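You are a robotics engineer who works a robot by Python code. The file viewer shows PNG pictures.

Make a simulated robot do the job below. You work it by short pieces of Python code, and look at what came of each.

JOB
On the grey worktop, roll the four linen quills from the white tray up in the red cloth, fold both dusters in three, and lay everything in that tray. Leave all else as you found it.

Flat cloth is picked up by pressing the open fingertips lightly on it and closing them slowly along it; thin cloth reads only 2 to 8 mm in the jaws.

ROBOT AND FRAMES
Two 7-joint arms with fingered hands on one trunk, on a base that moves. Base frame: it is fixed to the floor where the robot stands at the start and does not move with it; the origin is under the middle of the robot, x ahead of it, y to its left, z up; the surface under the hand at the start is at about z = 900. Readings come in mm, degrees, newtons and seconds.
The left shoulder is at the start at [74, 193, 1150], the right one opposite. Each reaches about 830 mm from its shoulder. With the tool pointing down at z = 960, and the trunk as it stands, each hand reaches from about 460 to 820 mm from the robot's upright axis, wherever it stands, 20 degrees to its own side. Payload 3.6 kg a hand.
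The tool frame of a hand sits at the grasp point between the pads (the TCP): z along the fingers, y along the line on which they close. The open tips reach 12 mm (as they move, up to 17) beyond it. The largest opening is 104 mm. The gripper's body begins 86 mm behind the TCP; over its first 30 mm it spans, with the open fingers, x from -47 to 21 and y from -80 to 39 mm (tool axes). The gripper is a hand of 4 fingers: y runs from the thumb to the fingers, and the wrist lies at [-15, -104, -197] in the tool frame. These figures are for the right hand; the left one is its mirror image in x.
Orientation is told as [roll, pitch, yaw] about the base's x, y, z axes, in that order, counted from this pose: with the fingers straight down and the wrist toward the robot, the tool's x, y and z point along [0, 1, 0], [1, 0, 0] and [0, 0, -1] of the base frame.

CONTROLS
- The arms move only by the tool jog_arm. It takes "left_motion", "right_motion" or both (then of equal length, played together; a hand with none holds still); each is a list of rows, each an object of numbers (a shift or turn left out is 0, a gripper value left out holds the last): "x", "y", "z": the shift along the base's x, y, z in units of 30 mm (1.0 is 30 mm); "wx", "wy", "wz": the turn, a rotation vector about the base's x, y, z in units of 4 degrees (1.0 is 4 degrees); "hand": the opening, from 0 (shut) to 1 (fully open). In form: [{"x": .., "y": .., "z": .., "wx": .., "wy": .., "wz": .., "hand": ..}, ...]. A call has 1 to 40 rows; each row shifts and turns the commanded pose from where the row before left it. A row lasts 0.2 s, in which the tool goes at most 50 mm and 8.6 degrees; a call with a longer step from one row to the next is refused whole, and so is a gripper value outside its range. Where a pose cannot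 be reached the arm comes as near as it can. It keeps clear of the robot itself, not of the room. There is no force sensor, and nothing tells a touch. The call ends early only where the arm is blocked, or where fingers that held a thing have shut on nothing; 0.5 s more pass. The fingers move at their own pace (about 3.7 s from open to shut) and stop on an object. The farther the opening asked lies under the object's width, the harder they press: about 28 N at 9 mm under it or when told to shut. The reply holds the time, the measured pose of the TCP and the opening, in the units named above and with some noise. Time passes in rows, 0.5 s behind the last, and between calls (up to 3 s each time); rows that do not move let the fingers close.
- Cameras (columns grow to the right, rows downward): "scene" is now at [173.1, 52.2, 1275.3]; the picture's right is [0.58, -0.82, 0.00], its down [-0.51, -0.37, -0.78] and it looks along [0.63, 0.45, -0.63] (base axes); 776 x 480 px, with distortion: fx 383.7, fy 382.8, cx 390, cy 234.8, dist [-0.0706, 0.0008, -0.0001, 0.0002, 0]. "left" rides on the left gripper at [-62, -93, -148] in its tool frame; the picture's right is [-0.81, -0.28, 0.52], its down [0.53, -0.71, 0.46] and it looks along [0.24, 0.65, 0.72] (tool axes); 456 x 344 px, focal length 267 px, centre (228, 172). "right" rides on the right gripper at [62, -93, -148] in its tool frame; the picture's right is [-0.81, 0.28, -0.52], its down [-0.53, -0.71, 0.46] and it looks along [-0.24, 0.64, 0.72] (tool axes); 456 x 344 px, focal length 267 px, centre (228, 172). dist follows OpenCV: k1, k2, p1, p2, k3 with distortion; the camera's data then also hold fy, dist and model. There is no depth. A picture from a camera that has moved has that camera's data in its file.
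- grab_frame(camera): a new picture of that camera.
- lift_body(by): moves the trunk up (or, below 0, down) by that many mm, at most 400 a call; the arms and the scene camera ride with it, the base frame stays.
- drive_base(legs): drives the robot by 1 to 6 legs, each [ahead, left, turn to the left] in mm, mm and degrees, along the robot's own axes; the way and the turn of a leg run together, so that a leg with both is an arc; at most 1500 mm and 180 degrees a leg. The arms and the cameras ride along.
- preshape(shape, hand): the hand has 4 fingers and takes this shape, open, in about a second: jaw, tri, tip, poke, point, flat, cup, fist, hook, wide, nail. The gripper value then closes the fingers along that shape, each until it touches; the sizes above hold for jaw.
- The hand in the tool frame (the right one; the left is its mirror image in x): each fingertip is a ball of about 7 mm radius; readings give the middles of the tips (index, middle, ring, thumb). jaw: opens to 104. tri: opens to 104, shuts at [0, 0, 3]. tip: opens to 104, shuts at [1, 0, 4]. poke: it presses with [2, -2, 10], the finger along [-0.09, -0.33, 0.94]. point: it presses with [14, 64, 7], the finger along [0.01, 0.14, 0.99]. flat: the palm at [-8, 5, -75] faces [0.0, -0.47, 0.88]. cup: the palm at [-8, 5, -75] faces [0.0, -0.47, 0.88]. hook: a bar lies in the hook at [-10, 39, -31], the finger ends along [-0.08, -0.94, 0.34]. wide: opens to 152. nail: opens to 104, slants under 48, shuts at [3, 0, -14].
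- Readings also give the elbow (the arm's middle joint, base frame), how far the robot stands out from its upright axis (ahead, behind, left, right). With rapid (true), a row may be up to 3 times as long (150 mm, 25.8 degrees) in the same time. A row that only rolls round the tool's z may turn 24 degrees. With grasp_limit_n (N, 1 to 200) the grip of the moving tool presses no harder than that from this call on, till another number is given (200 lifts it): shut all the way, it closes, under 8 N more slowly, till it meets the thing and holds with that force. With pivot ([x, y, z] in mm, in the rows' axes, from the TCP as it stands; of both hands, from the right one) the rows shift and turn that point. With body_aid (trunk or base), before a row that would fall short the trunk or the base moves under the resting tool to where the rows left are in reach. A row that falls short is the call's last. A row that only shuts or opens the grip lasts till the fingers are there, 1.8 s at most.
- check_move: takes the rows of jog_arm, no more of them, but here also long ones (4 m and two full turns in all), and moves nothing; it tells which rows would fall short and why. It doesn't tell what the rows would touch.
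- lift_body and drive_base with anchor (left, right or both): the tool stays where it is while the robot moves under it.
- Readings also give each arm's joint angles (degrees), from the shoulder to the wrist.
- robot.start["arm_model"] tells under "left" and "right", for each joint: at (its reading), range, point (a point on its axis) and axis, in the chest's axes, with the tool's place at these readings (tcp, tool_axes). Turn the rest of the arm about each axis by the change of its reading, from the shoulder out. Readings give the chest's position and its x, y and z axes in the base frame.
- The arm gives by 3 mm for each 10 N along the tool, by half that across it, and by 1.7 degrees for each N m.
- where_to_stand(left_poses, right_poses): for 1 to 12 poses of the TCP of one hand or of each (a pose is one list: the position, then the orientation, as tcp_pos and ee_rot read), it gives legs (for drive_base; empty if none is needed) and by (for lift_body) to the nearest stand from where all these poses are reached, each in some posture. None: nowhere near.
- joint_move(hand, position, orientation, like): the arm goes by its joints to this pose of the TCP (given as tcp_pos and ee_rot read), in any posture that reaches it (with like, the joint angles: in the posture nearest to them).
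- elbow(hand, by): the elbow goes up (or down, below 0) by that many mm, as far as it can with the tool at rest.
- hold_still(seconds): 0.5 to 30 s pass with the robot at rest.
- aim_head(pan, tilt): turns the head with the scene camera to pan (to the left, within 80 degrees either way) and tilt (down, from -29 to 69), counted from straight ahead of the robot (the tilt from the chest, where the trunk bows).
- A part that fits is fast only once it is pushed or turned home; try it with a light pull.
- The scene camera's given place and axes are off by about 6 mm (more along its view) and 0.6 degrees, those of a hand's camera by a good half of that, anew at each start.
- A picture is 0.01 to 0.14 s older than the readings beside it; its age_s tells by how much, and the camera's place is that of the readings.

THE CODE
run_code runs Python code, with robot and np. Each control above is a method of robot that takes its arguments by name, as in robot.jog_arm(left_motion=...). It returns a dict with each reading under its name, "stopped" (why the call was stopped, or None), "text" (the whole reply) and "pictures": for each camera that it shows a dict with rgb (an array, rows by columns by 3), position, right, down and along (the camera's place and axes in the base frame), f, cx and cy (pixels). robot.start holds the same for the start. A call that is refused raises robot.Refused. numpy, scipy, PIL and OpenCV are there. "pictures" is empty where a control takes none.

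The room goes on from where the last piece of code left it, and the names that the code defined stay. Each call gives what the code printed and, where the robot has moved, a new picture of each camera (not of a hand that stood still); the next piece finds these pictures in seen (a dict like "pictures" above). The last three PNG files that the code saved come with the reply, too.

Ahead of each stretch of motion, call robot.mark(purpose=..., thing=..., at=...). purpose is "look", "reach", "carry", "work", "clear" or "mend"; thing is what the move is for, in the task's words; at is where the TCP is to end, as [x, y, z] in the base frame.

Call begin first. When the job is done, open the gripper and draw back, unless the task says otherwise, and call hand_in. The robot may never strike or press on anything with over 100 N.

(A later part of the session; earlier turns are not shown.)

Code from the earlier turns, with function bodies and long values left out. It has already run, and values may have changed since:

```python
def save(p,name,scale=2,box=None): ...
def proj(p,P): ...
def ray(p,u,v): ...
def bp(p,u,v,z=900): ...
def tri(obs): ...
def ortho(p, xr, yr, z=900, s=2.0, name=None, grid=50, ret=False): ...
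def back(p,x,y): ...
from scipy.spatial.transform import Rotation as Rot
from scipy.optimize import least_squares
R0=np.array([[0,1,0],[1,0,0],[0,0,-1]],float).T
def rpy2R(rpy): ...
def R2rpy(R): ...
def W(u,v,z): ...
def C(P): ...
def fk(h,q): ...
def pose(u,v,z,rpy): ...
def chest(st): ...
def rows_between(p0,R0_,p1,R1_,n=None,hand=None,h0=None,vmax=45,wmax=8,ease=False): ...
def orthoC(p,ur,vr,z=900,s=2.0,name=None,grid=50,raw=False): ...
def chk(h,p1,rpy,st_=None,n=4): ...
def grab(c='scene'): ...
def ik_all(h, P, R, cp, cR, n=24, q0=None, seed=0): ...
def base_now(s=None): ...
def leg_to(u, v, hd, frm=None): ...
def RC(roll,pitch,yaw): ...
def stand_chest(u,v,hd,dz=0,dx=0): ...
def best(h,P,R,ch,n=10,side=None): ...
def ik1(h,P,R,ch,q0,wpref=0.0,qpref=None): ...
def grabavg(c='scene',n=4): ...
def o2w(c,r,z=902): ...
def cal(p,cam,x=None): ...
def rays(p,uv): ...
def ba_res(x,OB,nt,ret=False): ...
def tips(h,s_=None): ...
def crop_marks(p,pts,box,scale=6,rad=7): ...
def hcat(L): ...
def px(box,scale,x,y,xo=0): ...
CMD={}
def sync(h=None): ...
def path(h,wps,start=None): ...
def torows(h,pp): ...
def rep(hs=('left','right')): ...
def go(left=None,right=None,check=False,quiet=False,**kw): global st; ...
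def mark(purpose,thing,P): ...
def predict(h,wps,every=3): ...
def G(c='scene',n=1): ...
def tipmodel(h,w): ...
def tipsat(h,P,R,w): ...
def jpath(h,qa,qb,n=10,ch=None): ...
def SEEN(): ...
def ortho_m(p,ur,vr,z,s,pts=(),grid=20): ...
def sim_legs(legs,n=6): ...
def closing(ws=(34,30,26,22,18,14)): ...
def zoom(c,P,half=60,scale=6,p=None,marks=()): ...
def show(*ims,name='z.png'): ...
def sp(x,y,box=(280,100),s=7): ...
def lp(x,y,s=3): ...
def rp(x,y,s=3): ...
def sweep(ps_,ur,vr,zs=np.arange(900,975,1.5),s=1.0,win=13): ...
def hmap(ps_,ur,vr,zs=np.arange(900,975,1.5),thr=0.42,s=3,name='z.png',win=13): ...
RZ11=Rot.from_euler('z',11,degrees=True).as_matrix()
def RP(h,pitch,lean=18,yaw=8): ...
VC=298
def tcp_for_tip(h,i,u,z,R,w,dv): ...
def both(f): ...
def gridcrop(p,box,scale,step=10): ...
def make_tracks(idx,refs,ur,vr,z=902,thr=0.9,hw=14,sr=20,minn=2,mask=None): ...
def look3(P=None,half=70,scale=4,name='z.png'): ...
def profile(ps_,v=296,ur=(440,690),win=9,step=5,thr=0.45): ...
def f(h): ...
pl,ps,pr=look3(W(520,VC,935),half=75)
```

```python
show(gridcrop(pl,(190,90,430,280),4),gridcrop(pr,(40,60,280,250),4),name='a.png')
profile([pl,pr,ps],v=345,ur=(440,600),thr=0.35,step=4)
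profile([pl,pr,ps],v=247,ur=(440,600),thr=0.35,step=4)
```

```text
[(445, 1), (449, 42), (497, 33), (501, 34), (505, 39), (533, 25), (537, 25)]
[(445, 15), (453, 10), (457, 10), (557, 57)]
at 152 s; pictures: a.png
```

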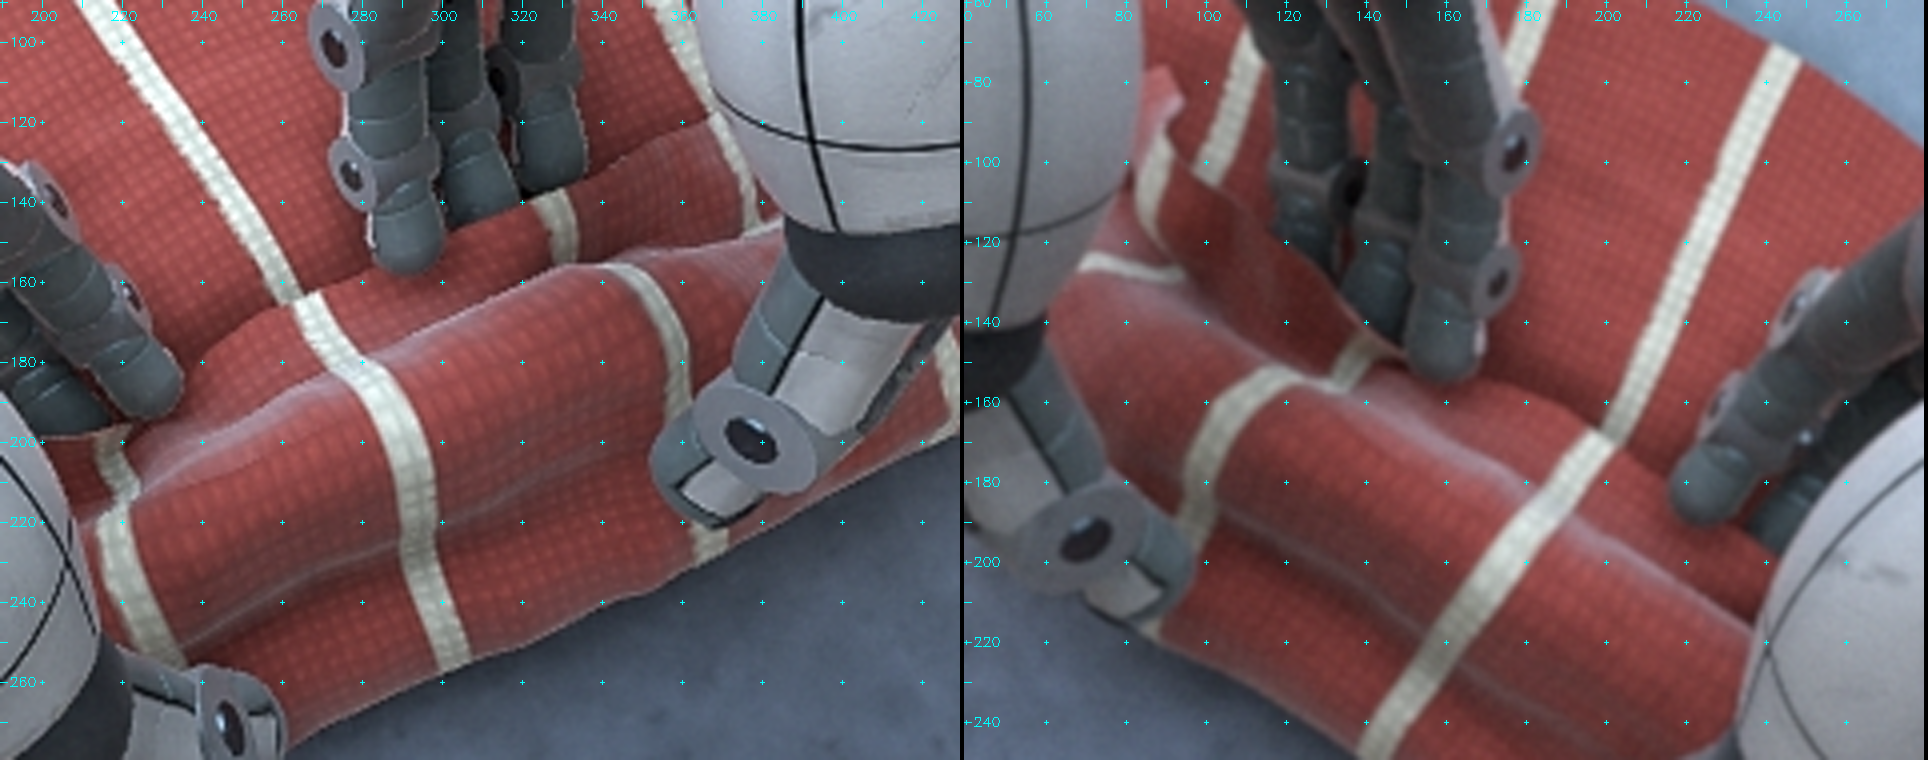

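```python
for nm,o in [('L edge',[(pl,218,197),(pr,142,143)]),('mid edge',[(pl,267,164),(pr,200,169)]),('mid ridge',[(pl,280,181),(pr,185,186)]),('L ridge',[(pl,218,219),(pr,115,155)]),('mid valley',[(pl,294,224),(pr,159,222)]),('far mid',[(pl,207,77),(pr,245,73)])]:
    X,e=tri(o);print(nm,C(X),e)
print(C(bp(pl,327,139,924)),C(bp(pl,327,139,915)))
```

```text
L edge [540.2 335.6 932.6] [array([-0.8, -1.7]), array([-1. ,  1.5])]
mid edge [543.6 291.8 919.2] [array([-0.8, -1.6]), array([-1. ,  1.5])]
mid ridge [529.5 292.9 940.8] [array([-0.6, -1.2]), array([-0.7,  1.2])]
L ridge [527.1 341.3 949.5] [array([0.1, 0.3]), array([ 0.2, -0.3])]
mid valley [497.3 297.6 932.8] [array([-0.7, -1.3]), array([-0.8,  1.3])]
far mid [628.  298.9 908.6] [array([-0.9, -2.2]), array([-1.2,  2. ])]
[537.3 244.6 924. ] [536.7 241.  915. ]
at 152 s; pictures: none, as the robot has not moved
```

```python
def two_pt(h,th,fi,dv=38,lean=14,yaw=6,i=1):
    def res(x):
        R=RP(h,x[2],lean,yaw);T=C(tipmodel(h,x[3])@R.T*100)/100
        return [x[0]+T[3,0]-th[0],x[1]+T[3,2]-th[1],x[0]+T[i,0]-fi[0],x[1]+T[i,2]-fi[1]]
    d=np.subtract(fi,th);x=least_squares(res,[(th[0]+fi[0])/2,(th[1]+fi[1])/2,-np.degrees(np.arctan2(d[1],d[0])),np.hypot(*d)-14],diff_step=1e-3).x
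    return W(x[0],VC+(dv if h=='left' else -dv),x[1]),RP(h,x[2],lean,yaw),x[3]
def stroke(h,L,**k):
    out=[]
    for n,th,fi,sq in L:
        P,R,w=two_pt(h,th,fi,**k);out.append((n,P,R,w-sq))
    return out
L=[(3,(484,962),(556,922),-2),(4,(463,942),(552,945),-2),(4,(452,915),(534,954),-2)]
for w in stroke('left',L): print(C(w[1]),R2rpy(w[2]).round(),round(w[3]))
mark("work","red cloth",stroke('left',L)[-1][1])
go(**both(lambda h:stroke(h,L)),grasp_limit_n=4);pl,ps,pr=look3(W(510,VC,930),half=75)
```

```text
[521.6 336.  946.1] [-17.  25.   4.] 70
[506.7 336.  947.7] [-13.  -5.   5.] 76
[490.6 336.  938. ] [-11. -28.   4.] 78
CHECK: right hand would fall short: row 11 (row 11: joint 5 at its end (1 is at the shoulder); short by 4.0 mm and 4.0 degrees; another posture of the arm reaches the last pose; with body_aid the robot looks for a place from which the rows are in reach)
left fingertips at the last pose, as now bent (base frame): [[447.0, 419.0, 951.0], [447.0, 436.0, 948.0], [446.0, 452.0, 948.0], [390.0, 421.0, 920.0]]
right fingertips at the last pose, as now bent (base frame): [[458.0, 364.0, 951.0], [464.0, 349.0, 948.0], [469.0, 333.0, 949.0], [405.0, 341.0, 920.0]]
at 152 s; pictures: scene, z.png
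```

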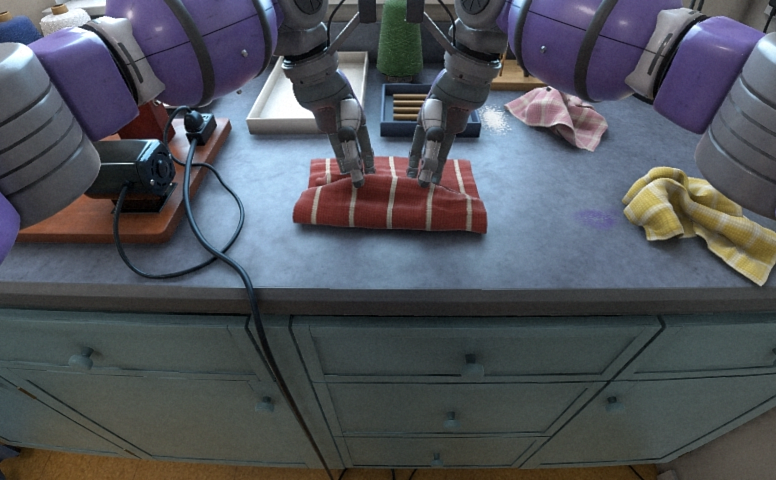

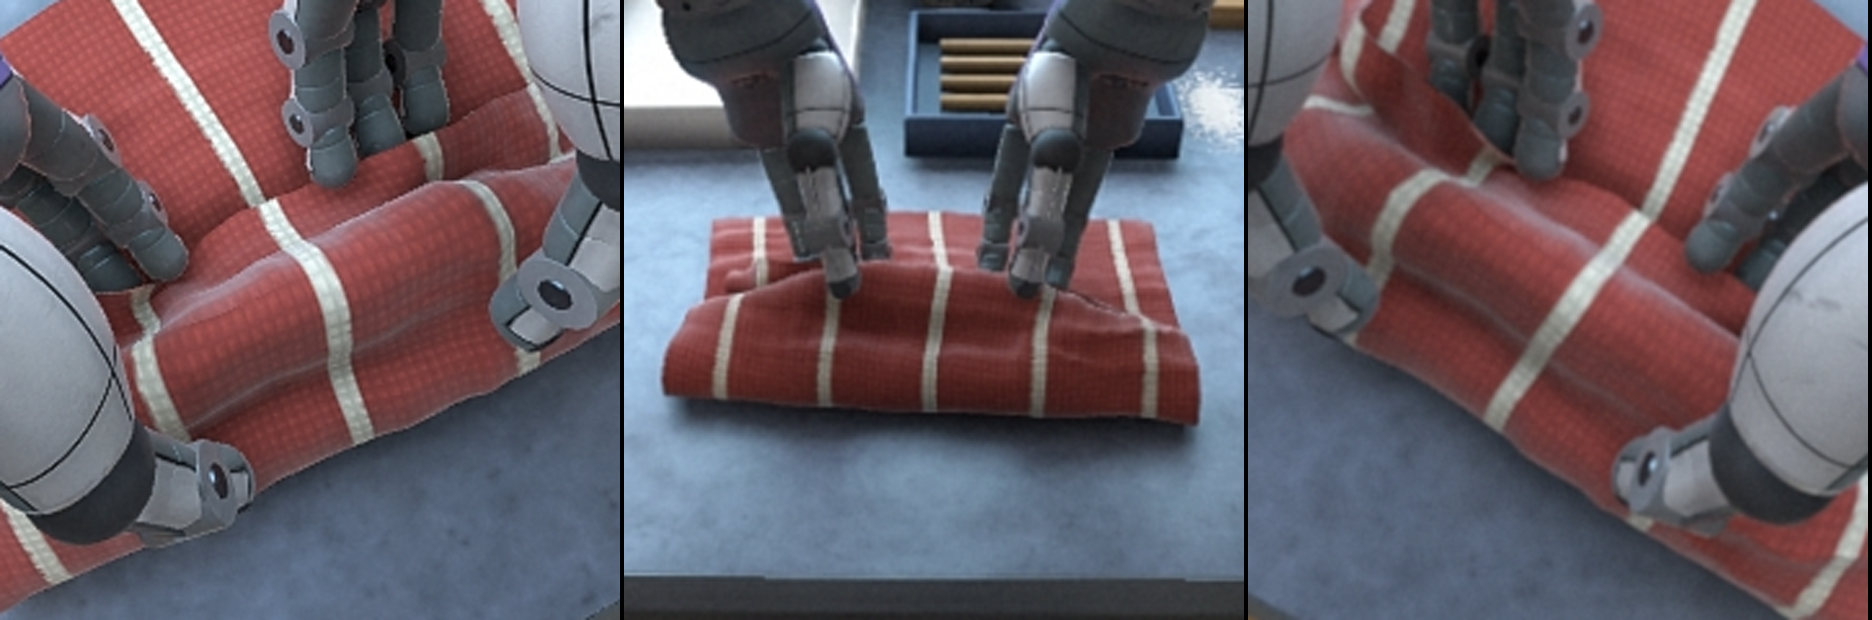

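```python
L=[(3,(484,962),(556,922),-2),(4,(463,944),(553,946),-2),(4,(452,915),(540,947),-2)]
mark("work","red cloth",stroke('left',L)[-1][1])
go(**both(lambda h:stroke(h,L)),grasp_limit_n=4);pl,ps,pr=look3(W(510,VC,930),half=75)
profile([pl,pr,ps])
```

```text
left tcp [493.4 336.  935.2] rpy [-11.3 -23.   -6.5] w 81.2 err [-0.5  0.   0.6] elbow [ 242.6  682.2 1106. ] q [110.0, 43.0, -95.0, 121.0, 18.0, -62.0, 93.0]
   tips [[536.2, 324.7, 951.0], [540.1, 341.1, 947.7], [542.9, 357.1, 948.1], [450.5, 341.0, 913.6]]
right tcp [493.8 259.6 935.5] rpy [ 11.4 -22.9   6.6] w 82.2 err [-0.1 -0.4  0.9] elbow [ 254.8  -88.2 1121. ] q [114.0, 43.0, -100.0, 122.0, -162.0, 62.0, -83.0]
   tips [[537.2, 271.6, 951.3], [540.3, 254.9, 948.3], [542.8, 238.7, 949.4], [451.3, 255.1, 914.0]]
t 154.9 chest z 1159.3 stopped None
[(445, 15), (450, 6), (455, 0), (460, 6), (465, 16), (470, 15), (475, 19), (480, 24), (485, 24), (490, 25), (495, 27), (500, 28), (505, 37), (510, 40), (515, 43), (520, 43), (525, 42), (605, 6), (610, 4), (615, 3), (620, 1), (625, 1), (630, 1), (635, 1), (640, 1), (645, 19), (650, 19), (655, 19), (660, 18), (685, 4)]
at 155 s; pictures: scene, right, left, z.png
```

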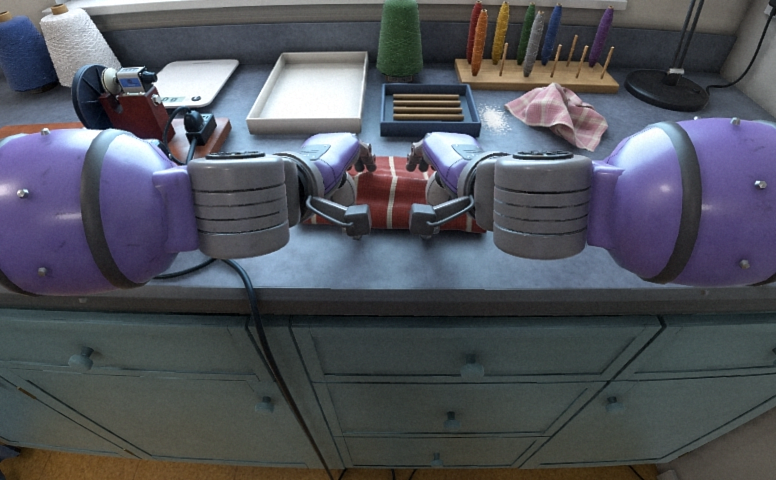

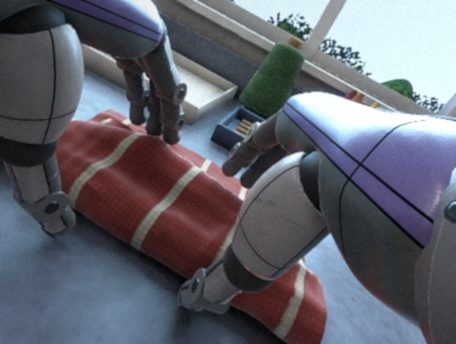

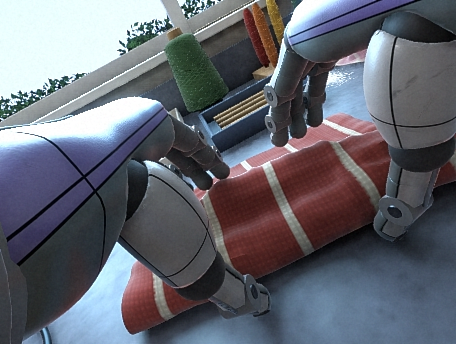

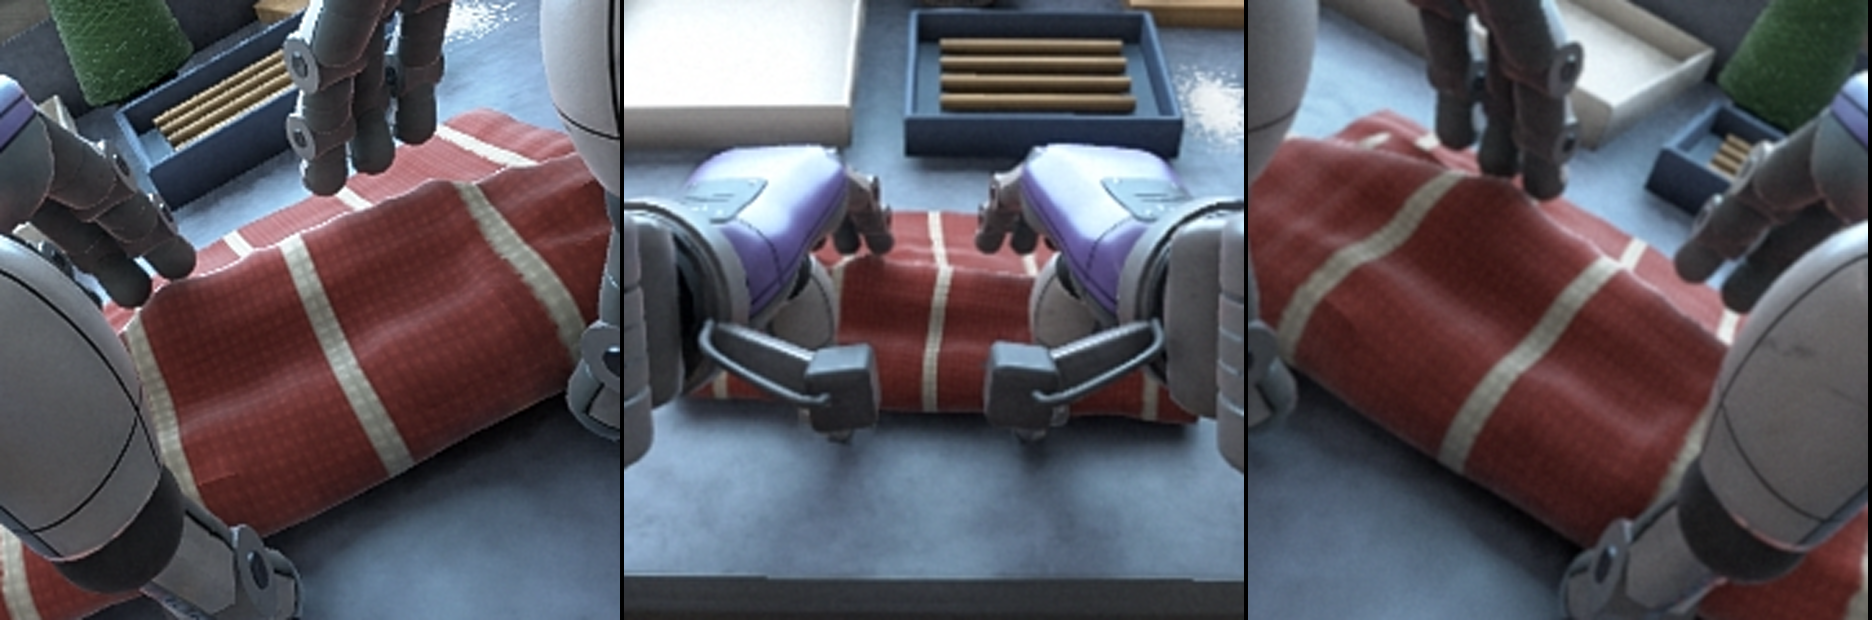

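```python
L=[(2,(463,911),(535,939),2),(1,(463,911),(535,939),3),(2,(464,917),(540,930),3),(2,(466,923),(546,922),3),(2,(469,928),(548,915),3),(2,(474,931),(546,910.5),3)]
for w in stroke('left',L): print(C(w[1]),R2rpy(w[2]).round(),round(w[3]))
mark("work","red cloth",stroke('left',L)[-1][1])
go(**both(lambda h:stroke(h,L)));pl,ps,pr=look3(W(510,VC,930),half=75)
profile([pl,pr,ps])
```

```text
[496.8 336.  929. ] [-11. -25.   4.] 61
[496.8 336.  929. ] [-11. -25.   4.] 60
[500.6 336.  927.8] [-13. -13.   5.] 59
[505.4 336.  926.9] [-14.  -3.   5.] 62
[508.6 336.  926. ] [-15.   6.   5.] 62
[510.7 336.  925.3] [-15.  12.   5.] 57
CHECK: right hand would fall short: row 2 (row 2: joint 5 at its end (1 is at the shoulder); short by 3.0 mm and 1.0 degrees; another posture of the arm reaches the last pose; with body_aid the robot looks for a place from which the rows are in reach)
left fingertips at the last pose, as now bent (base frame): [[483.0, 424.0, 914.0], [480.0, 441.0, 909.0], [480.0, 457.0, 908.0], [389.0, 423.0, 932.0]]
right fingertips at the last pose, as now bent (base frame): [[493.0, 373.0, 913.0], [497.0, 357.0, 909.0], [502.0, 341.0, 909.0], [406.0, 339.0, 933.0]]
[(445, 13), (450, 6), (455, 0), (460, 7), (465, 15), (470, 15), (475, 19), (480, 24), (485, 24), (490, 25), (495, 27), (500, 28), (505, 37), (510, 40), (515, 42), (520, 43), (525, 42), (605, 6), (610, 4), (615, 3), (620, 1), (625, 1), (630, 1), (635, 1), (640, 0), (645, 19), (650, 19), (655, 19), (660, 18), (685, 4)]
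at 155 s; pictures: scene, z.png
```

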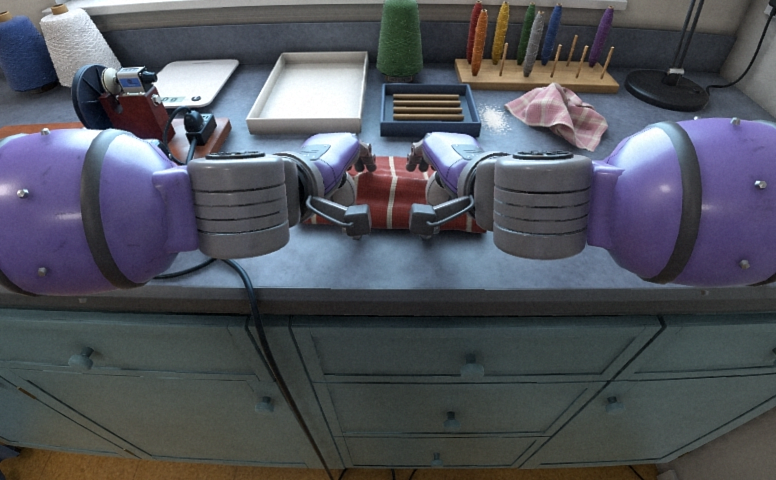

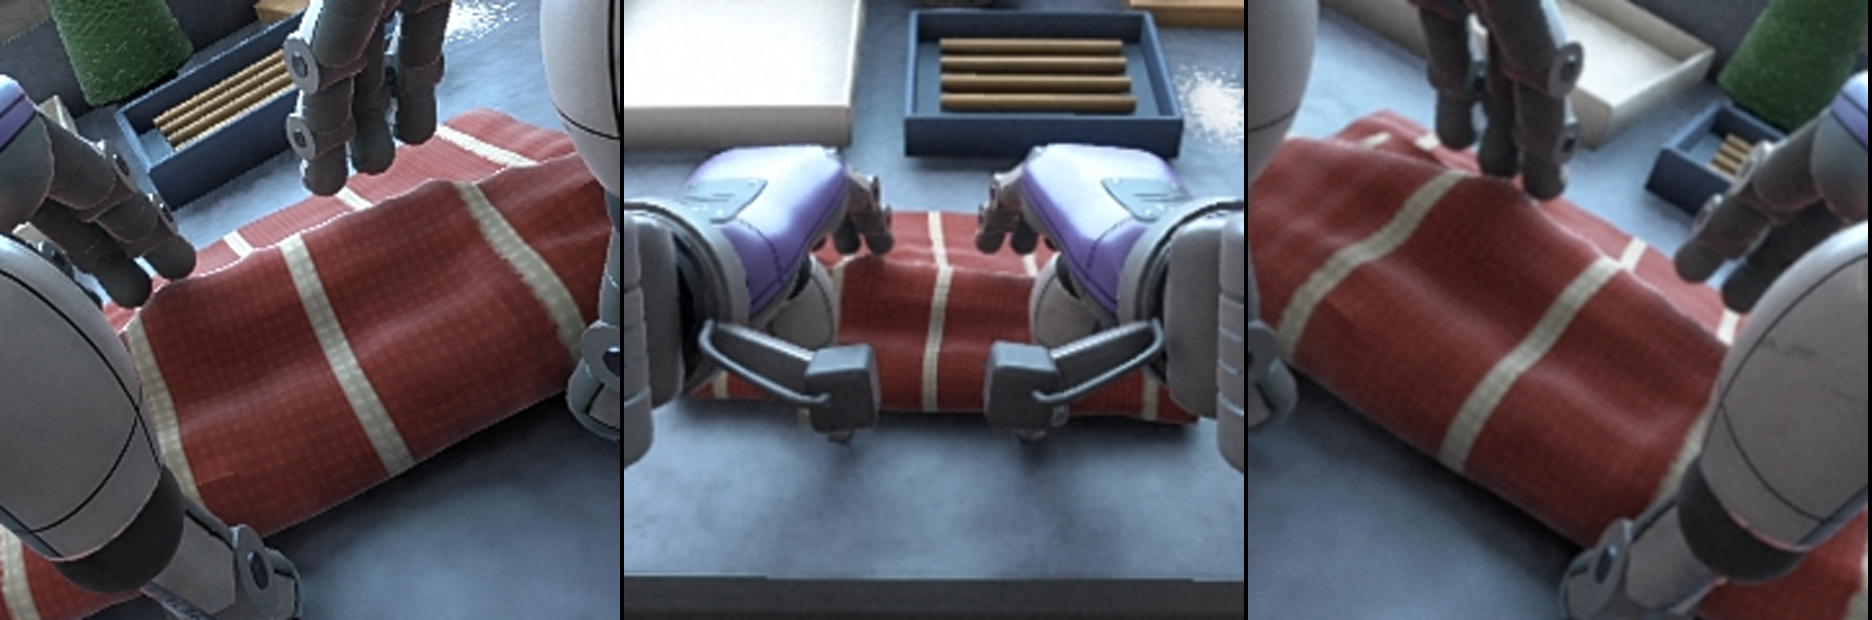

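```python
L=[(2,(463,912),(536,935.5),2),(1,(463,912),(536,935.5),3),(2,(464,917),(541,929),3),(2,(466,923),(546,922),3),(2,(469,928),(548,915),3),(2,(474,931),(546,910.5),3)]
if go(**both(lambda h:stroke(h,L))):
    pl,ps,pr=look3(W(510,VC,930),half=75)
    profile([pl,pr,ps])
```

```text
left tcp [509.5 336.3 925.4] rpy [-15.4  12.1  -6.1] w 57.8 err [-1.1  0.3  0.1] elbow [ 275.6  637.1 1146. ] q [119.0, 33.0, -93.0, 92.0, 76.0, -61.0, 62.0]
   tips [[542.7, 325.7, 916.0], [544.2, 341.9, 910.7], [546.0, 359.0, 910.8], [473.6, 339.1, 929.9]]
right tcp [510.2 259.8 925.8] rpy [15.3 12.3  6.2] w 51.5 err [-0.4 -0.2  0.5] elbow [ 283.8  -44.  1162. ] q [123.0, 34.0, -99.0, 93.0, -102.0, 58.0, -116.0]
   tips [[541.1, 269.6, 916.4], [542.2, 253.8, 912.0], [540.6, 236.9, 912.8], [478.8, 257.3, 930.1]]
t 158.1 chest z 1159.0 stopped None
[(445, 1), (455, 1), (460, 6), (465, 6), (470, 18), (475, 22), (480, 25), (485, 28), (490, 31), (495, 34), (500, 37), (505, 42), (510, 45), (515, 45), (520, 43), (525, 39), (555, 82), (570, 9), (575, 7), (580, 4), (585, 4), (590, 3), (595, 3), (600, 3), (605, 3), (610, 1), (615, 1), (620, 1), (625, 1), (630, 1), (685, 31)]
at 159 s; pictures: scene, right, left, z.png
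```

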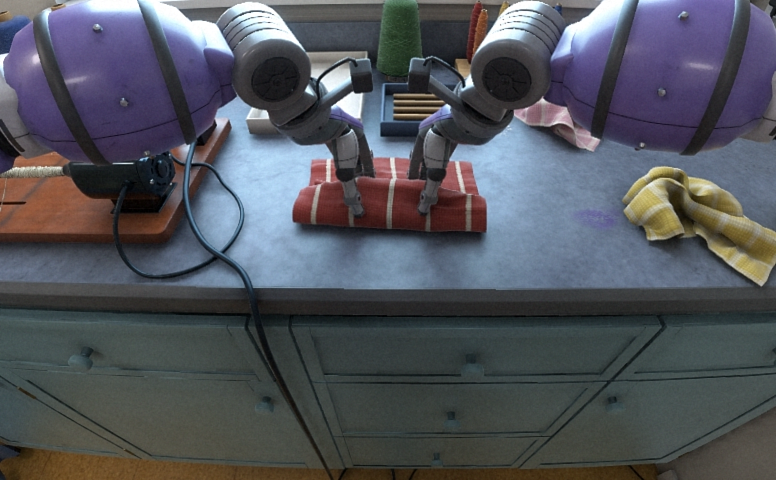

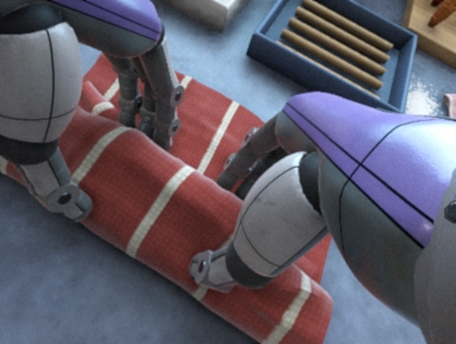

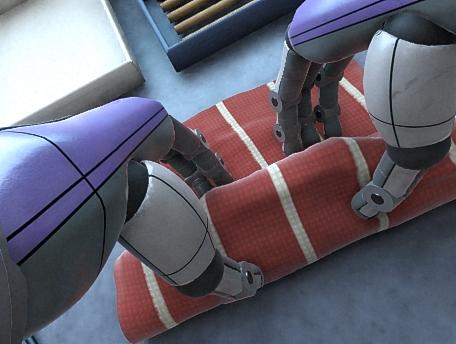

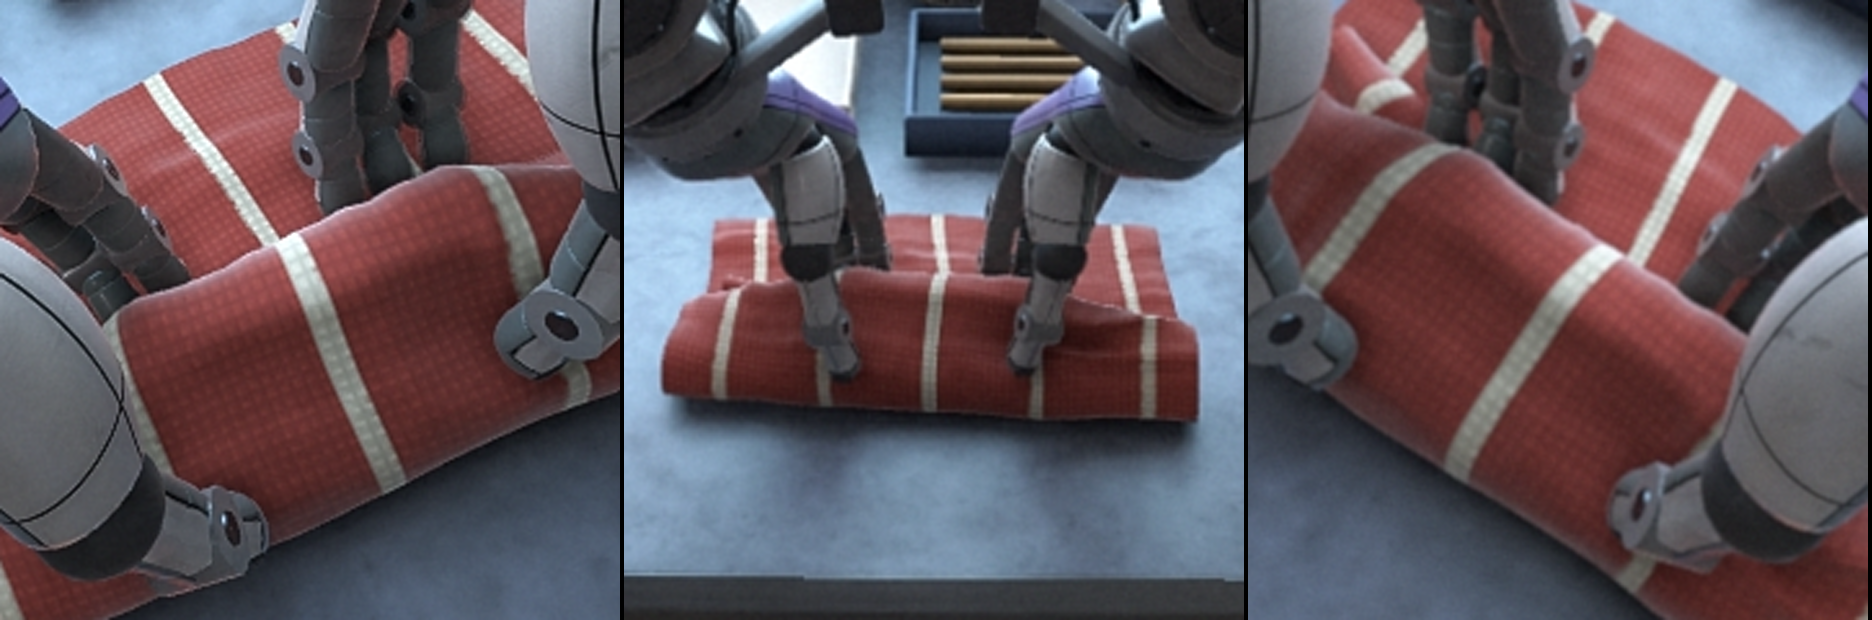

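```python
L=[(2,(483,936),(545,911),0),(2,(493,941),(545,911),0),(2,(504,945),(546,911),0),(2,(513,946),(560,911),0),(3,(526,946),(582,911.5),0)]
for w in stroke('left',L): print(C(w[1]),R2rpy(w[2]).round(),round(w[3]))
mark("work","red cloth",stroke('left',L)[-1][1])
go(**both(lambda h:stroke(h,L)),grasp_limit_n=6)
pl,ps,pr=look3(W(530,VC,930),half=75)
profile([pl,pr,ps])
```

```text
[515.2 336.  928.1] [-16.  18.   5.] 52
[520.9 336.  930.5] [-17.  25.   4.] 45
[527.6 336.  932.2] [-18.  34.   4.] 39
[539.  336.  932.8] [-18.  32.   4.] 44
[556.  336.  933.1] [-17.  27.   4.] 51
left tcp [555.4 336.2 933.5] rpy [-16.9  27.2  -6.7] w 49.8 err [-0.6  0.2  0.4] elbow [ 306.9  556.7 1147. ] q [119.0, 17.0, -90.0, 55.0, 96.0, -74.0, 38.0]
   tips [[582.9, 326.3, 917.2], [581.0, 342.4, 913.0], [583.3, 358.7, 910.1], [524.1, 338.6, 946.7]]
right tcp [555.7 259.8 933.1] rpy [17.1 27.1  7. ] w 49.8 err [-0.3 -0.2 -0. ] elbow [ 312.6   30.9 1154. ] q [120.0, 19.0, -93.0, 57.0, -81.0, 72.0, -140.0]
   tips [[583.1, 269.7, 916.1], [582.2, 253.5, 912.1], [584.8, 237.8, 910.9], [525.6, 256.6, 946.2]]
t 161.3 chest z 1160.0 stopped None
[(465, 9), (470, 9), (480, 21), (485, 25), (490, 30), (495, 33), (500, 36), (505, 39), (510, 42), (515, 45), (520, 46), (525, 45), (530, 43), (535, 42), (580, 7), (585, 4), (590, 4), (595, 3), (600, 3), (605, 3), (610, 1), (615, 1), (620, 1), (625, 1), (630, 0), (635, 64), (640, 61), (655, 22), (660, 19), (665, 4), (670, 1), (675, 0)]
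at 161 s; pictures: scene, right, left, z.png
```

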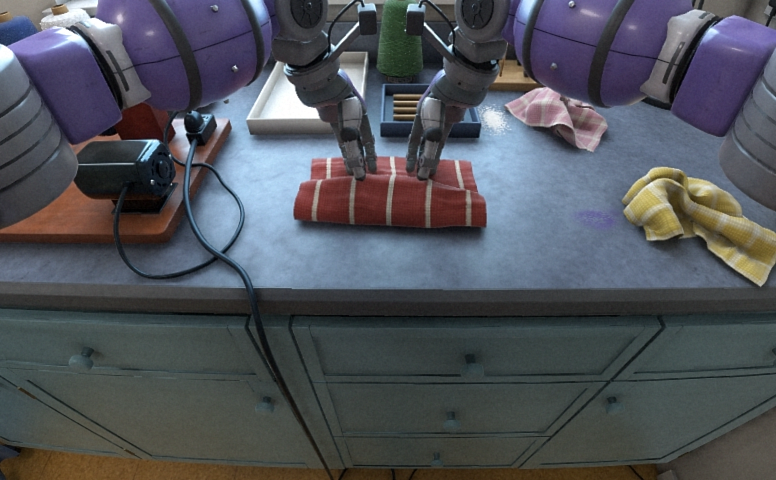

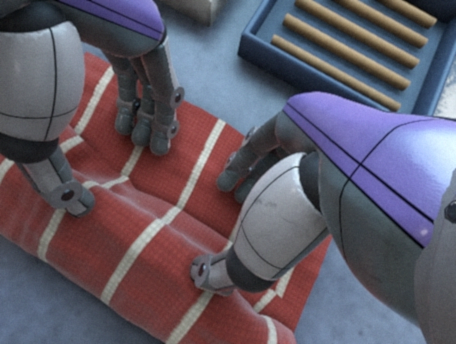

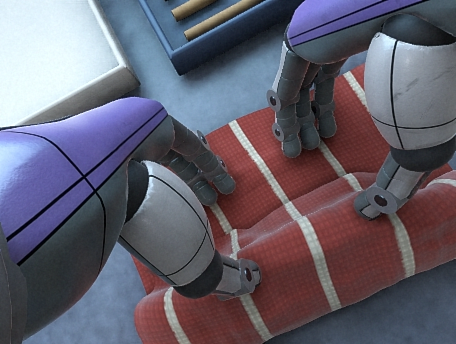

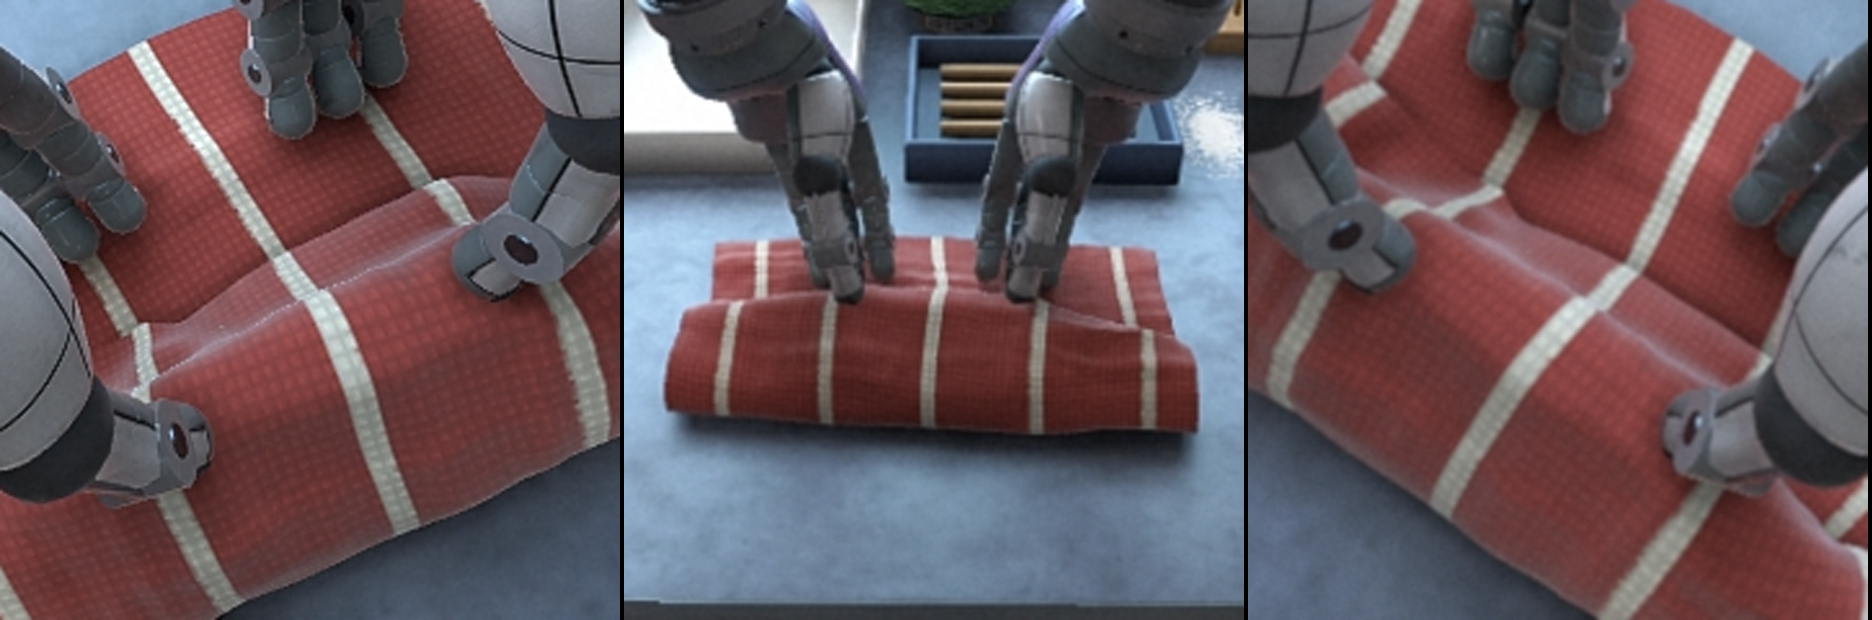

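```python
L=[(3,(496,953),(574,918),0),(4,(464,936),(566,921),0),(2,(455,915),(558,919),0),(2,(462,914),(550,915),0),(2,(468,914),(544,912.5),2),(1,(468,914),(544,912.5),3),(5,(413,914),(489,912.5),3)]
for w in stroke('left',L): print(C(w[1]),R2rpy(w[2]).round(),round(w[3]))
mark("work","red cloth",stroke('left',L)[-1][1])
go(**both(lambda h:stroke(h,L)),grasp_limit_n=6)
pl,ps,pr=look3(W(470,VC,925),half=80)
profile([pl,pr,ps],ur=(390,640))
```

```text
[536.2 336.  939.7] [-16.  21.   5.] 71
[514.8 336.  932.5] [-15.   5.   5.] 88
[505.6 336.  920.9] [-13.  -5.   5.] 88
[505.3 336.  918.7] [-14.  -4.   5.] 73
[505.5 336.  917.8] [-14.  -3.   5.] 59
[505.5 336.  917.8] [-14.  -3.   5.] 58
[450.5 336.  917.8] [-14.  -3.   5.] 58
left tcp [450.3 336.5 918.6] rpy [-13.7  -3.   -5.7] w 60.1 err [-0.2  0.5  0.8] elbow [ 248.3  680.1 1138. ] q [118.0, 42.0, -98.0, 119.0, 47.0, -62.0, 87.0]
   tips [[489.4, 325.3, 918.0], [489.4, 342.7, 914.8], [486.0, 360.1, 913.2], [413.9, 339.6, 914.0]]
right tcp [450.4 259.7 919.3] rpy [13.7 -2.9  6. ] w 58.7 err [-0.  -0.3  1.5] elbow [ 258.7  -83.9 1157. ] q [123.0, 42.0, -103.0, 120.0, -133.0, 60.0, -88.0]
   tips [[487.6, 270.3, 919.6], [489.0, 253.7, 914.7], [485.1, 237.6, 914.3], [415.4, 257.1, 914.7]]
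t 166.1 chest z 1158.4 stopped None
[(395, 13), (400, 3), (405, 0), (410, 7), (415, 7), (420, 21), (425, 24), (430, 28), (435, 31), (440, 33), (445, 34), (450, 37), (455, 42), (460, 45), (465, 45), (470, 42), (520, 7), (525, 6), (530, 6), (535, 4), (540, 4), (545, 3), (550, 4), (555, 4), (560, 4), (565, 3), (570, 4), (575, 4), (580, 3), (585, 1), (590, 0), (600, 0), (605, 0), (610, 40), (615, 39), (620, 39), (625, 36), (630, 34), (635, 33)]
at 166 s; pictures: scene, right, left, z.png
```

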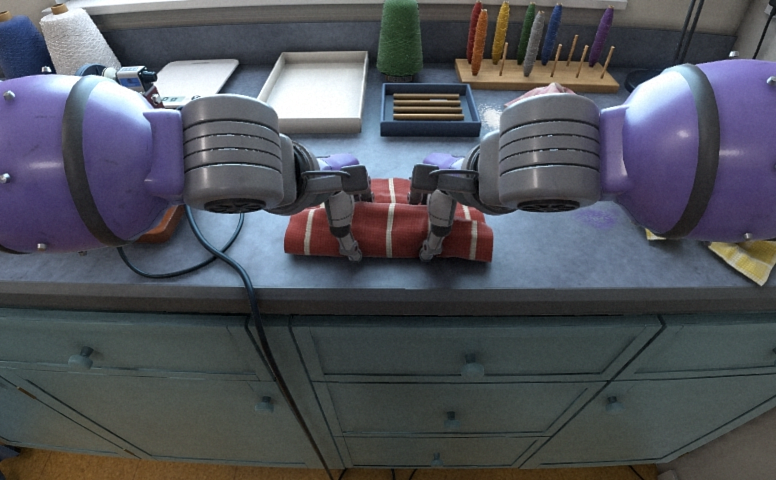

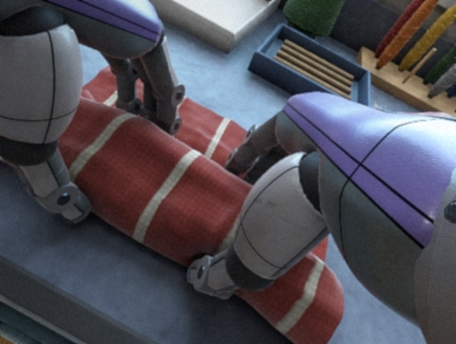

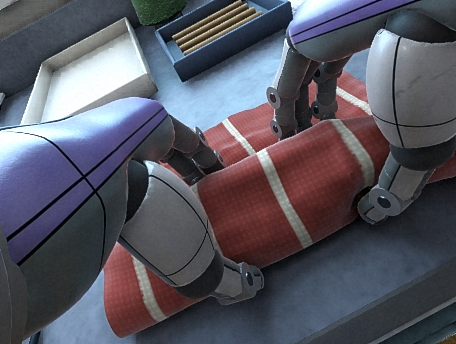

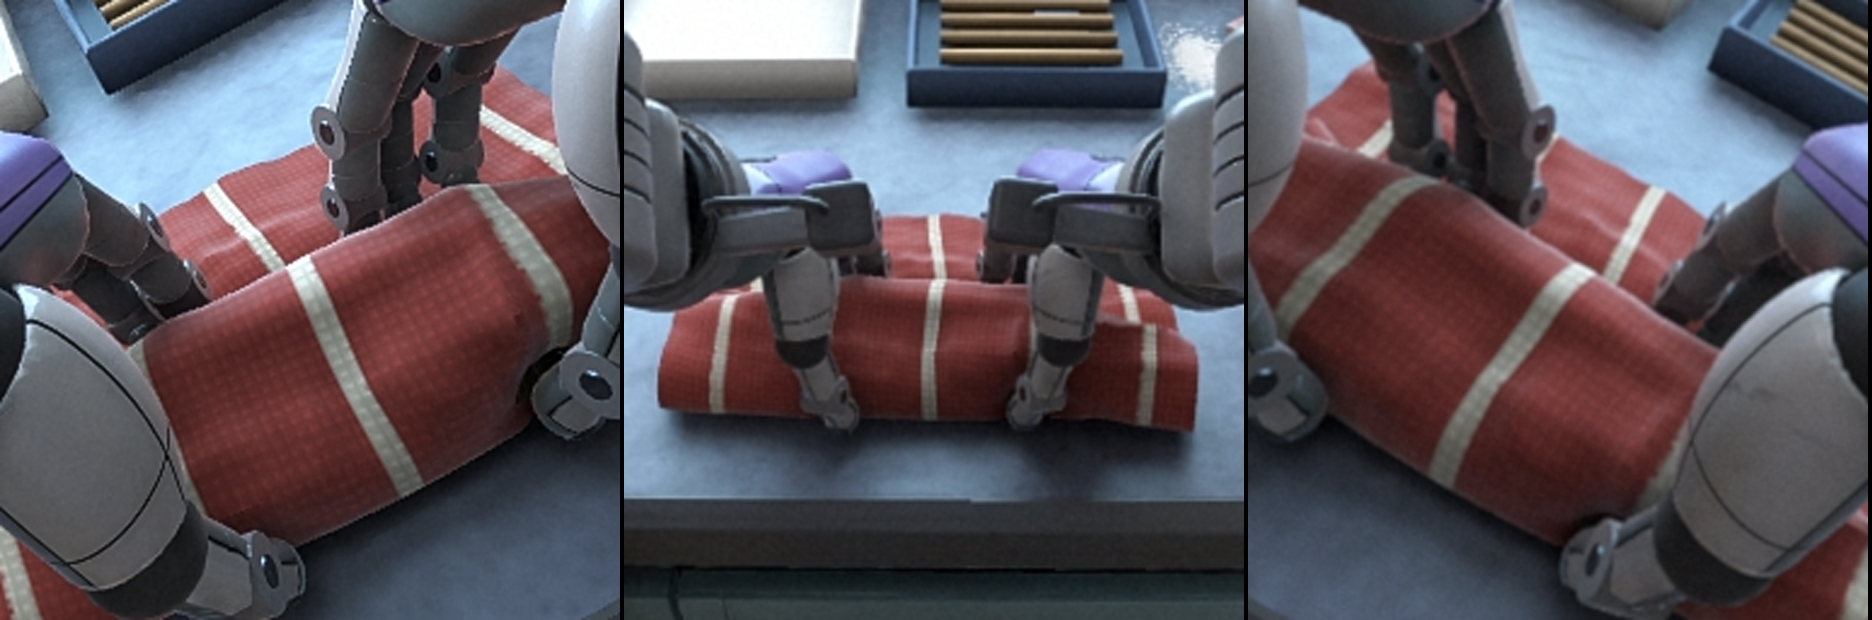

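```python
def RV(h,lean,yaw=90,pitch=0):
    # jaw across (along the worktop), thumb outside; lean>0: wrist toward the robot
    s_=-1 if h=='left' else 1
    return RZ11@Rot.from_euler('y',-lean,degrees=True).as_matrix()@Rot.from_euler('z',s_*yaw,degrees=True).as_matrix()@Rot.from_euler('y',pitch,degrees=True).as_matrix()@R0
def sd(h): return 1 if h=='left' else -1
def f(h):
    s_=sd(h)
    return [(2,None,None,72),(2,CMD[h][0]+W(0,0,45),None,72),(11,W(572,297+s_*90,945),RV(h,-10),42),(2,W(574,297+s_*90,915),RV(h,-10),42),(4,W(545,297+s_*78,965),RV(h,10),0),(4,W(480,297+s_*78,980),RV(h,35),0),(4,W(425,297+s_*78,935),RV(h,55),0)]
for h in('left','right'): predict(h,f(h),4)
go(**both(f),check=True)
```

```text
0 [450.5 336.  917.8] [118.0, 42.0, -98.0, 119.0, 47.0, -61.0, 87.0] 0.0 elb [ 248.   679.2 1138.3] wr [ 344.4  408.8 1100.8]
4 [453.2 337.2 962.7] [123.0, 44.0, -95.0, 117.0, 59.0, -58.0, 73.0] 0.0 elb [ 241.6  686.9 1161.8] wr [ 357.3  422.  1146.2]
8 [501.1 358.  959.5] [118.0, 42.0, -88.0, 92.0, 96.0, -51.0, 7.0] 0.0 elb [ 250.7  675.8 1142.4] wr [ 458.7  474.6 1145.8]
12 [559.3 382.6 951.4] [115.0, 21.0, -78.0, 44.0, 116.0, -78.0, -53.0] 0.0 elb [ 300.5  576.1 1128.6] wr [ 579.3  499.2 1141.2]
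14 [572. 387. 945.] [119.0, 5.0, -97.0, 11.0, 134.0, -91.0, -81.0] 11.7 elb [ 314.1  489.7 1143.3] wr [ 603.5  492.1 1138.6]
15 [573.4 387.  929.1] [118.0, 5.0, -97.0, 11.0, 134.0, -90.0, -82.0] 12.9 elb [ 313.8  489.7 1135.3] wr [ 603.1  492.1 1123.2]
16 [574. 387. 915.] [117.0, 5.0, -97.0, 11.0, 134.0, -88.0, -83.0] 13.8 elb [ 313.5  489.7 1128.2] wr [ 602.3  492.  1109.5]
20 [545. 375. 965.] [126.0, 32.0, -99.0, 70.0, 125.0, -59.0, -65.0] 0.0 elb [ 278.3  629.7 1176. ] wr [ 525.4  479.4 1161.9]
24 [480. 375. 980.] [133.0, 50.0, -107.0, 113.0, 85.0, -33.0, -35.0] 0.0 elb [ 213.2  712.9 1192.5] wr [ 379.   479.4 1150.2]
28 [425. 375. 935.] [107.0, 61.0, -96.0, 135.0, 21.0, -36.0, -4.0] 0.0 elb [ 170.4  746.8 1105.4] wr [ 271.9  479.4 1060.4]
end [107.0, 61.0, -96.0, 135.0, 21.0, -36.0, -4.0] [ 170.4  746.8 1105.4] [ 271.9  479.4 1060.4]
0 [450.5 260.  917.8] [123.0, 42.0, -103.0, 120.0, -133.0, 60.0, -89.0] 0.0 elb [ 259.2  -83.9 1156.6] wr [ 344.4  187.2 1100.8]
4 [453.2 258.8 962.7] [128.0, 45.0, -101.0, 118.0, -121.0, 56.0, -103.0] 0.0 elb [ 250.4  -92.9 1180.3] wr [ 357.3  173.9 1146.1]
8 [501.1 237.1 959.5] [112.0, 43.0, -80.0, 94.0, -89.0, 55.0, -171.0] 0.0 elb [ 256.8  -85.4 1121.6] wr [ 458.9  120.4 1145.7]
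9 [517.2 229.9 958. ] [115.0, 42.0, -83.0, 93.0, -90.0, 54.0, -172.0] 27.0 elb [ 261.   -80.8 1131.2] wr [ 461.8  127.  1148.2]
10 [533.  222.9 956.2] [120.0, 41.0, -91.0, 93.0, -90.0, 50.0, -172.0] 55.6 elb [ 263.6  -78.  1151.5] wr [ 460.3  134.4 1147.8]
11 [547.4 216.7 953.9] [127.0, 40.0, -102.0, 94.0, -90.0, 43.0, -172.0] 82.8 elb [ 264.8  -73.9 1177.1] wr [ 456.   140.9 1143.4]
12 [559.3 211.6 951.4] [137.0, 38.0, -117.0, 96.0, -90.0, 32.0, -172.0] 107.6 elb [ 264.7  -64.2 1213.4] wr [ 448.2  144.8 1133.1]
13 [567.9 208.2 948.4] [150.0, 29.0, -142.0, 99.0, -90.0, 10.0, -172.0] 128.2 elb [ 263.   -30.2 1271.7] wr [ 437.   137.5 1112.4]
14 [572. 207. 945.] [152.0, 26.0, -147.0, 100.0, -96.0, 3.0, -172.0] 143.4 elb [ 265.   -18.3 1279.4] wr [ 434.3  134.4 1101. ]
15 [573.4 207.  929.1] [149.0, 26.0, -147.0, 99.0, -97.0, 2.0, -172.0] 141.3 elb [ 270.4  -16.6 1270.1] wr [ 437.5  133.8 1087.6]
16 [574. 207. 915.] [147.0, 26.0, -147.0, 97.0, -98.0, 2.0, -172.0] 139.4 elb [ 274.7  -15.1 1261.7] wr [ 439.9  133.1 1075.8]
17 [571.3 208.9 921.7] [148.0, 26.0, -147.0, 98.0, -101.0, 1.0, -172.0] 125.8 elb [ 272.5  -16.6 1265.2] wr [ 439.1  132.3 1081.1]
18 [564.5 213.  937.1] [151.0, 26.0, -147.0, 100.0, -103.0, 1.0, -172.0] 112.3 elb [ 267.   -18.6 1275.3] wr [ 434.6  133.6 1094.8]
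19 [555.2 217.1 953.9] [153.0, 27.0, -147.0, 102.0, -104.0, 2.0, -172.0] 98.5 elb [ 259.8  -21.2 1286.8] wr [ 427.8  135.1 1110.3]
20 [545. 219. 965.] [155.0, 28.0, -147.0, 104.0, -106.0, 2.0, -172.0] 84.1 elb [ 253.1  -25.4 1294.9] wr [ 420.7  134.6 1121.4]
21 [532.  219.  970.6] [157.0, 29.0, -147.0, 106.0, -110.0, 2.0, -172.0] 65.1 elb [ 246.2  -32.3 1300. ] wr [ 412.2  131.5 1128.4]
22 [514.9 219.  975.4] [159.0, 31.0, -147.0, 110.0, -113.0, 3.0, -172.0] 45.4 elb [ 237.5  -41.4 1305.1] wr [ 400.1  127.9 1135.7]
23 [496.7 219.  978.7] [161.0, 33.0, -147.0, 113.0, -117.0, 4.0, -172.0] 25.8 elb [ 227.7  -52.3 1308.8] wr [ 386.   123.4 1141.8]
24 [480. 219. 980.] [163.0, 36.0, -147.0, 117.0, -122.0, 5.0, -172.0] 6.8 elb [ 218.   -64.9 1309.4] wr [ 372.   117.3 1145.4]
28 [425. 219. 935.] [122.0, 59.0, -112.0, 136.0, -164.0, 36.0, -172.0] 6.0 elb [ 193.4 -150.1 1146.3] wr [ 276.2  115.9 1067.6]
end [122.0, 59.0, -112.0, 136.0, -164.0, 36.0, -172.0] [ 193.4 -150.1 1146.3] [ 276.2  115.9 1067.6]
CHECK: left hand would fall short: row 15, 17 (row 15: the arm is stretched; short by 6.0 mm and 7.0 degrees; another posture of the arm reaches the last pose; with body_aid the robot looks for a place from which the rows are in reach)
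right hand would fall short: row 10, 11, 12, 13, 14, 15, 16, 26, 27, 28, 29 (row 10: joint 7 at its end (1 is at the shoulder); short by 17.0 mm and 7.0 degrees; another posture of the arm reaches the last pose; with body_aid the robot looks for a place from which the rows are in reach)
left fingertips at the last pose, as now bent (base frame): [[353.0, 411.0, 928.0], [362.0, 414.0, 942.0], [368.0, 420.0, 958.0], [341.0, 486.0, 933.0]]
right fingertips at the last p
at 166 s; pictures: scene
```

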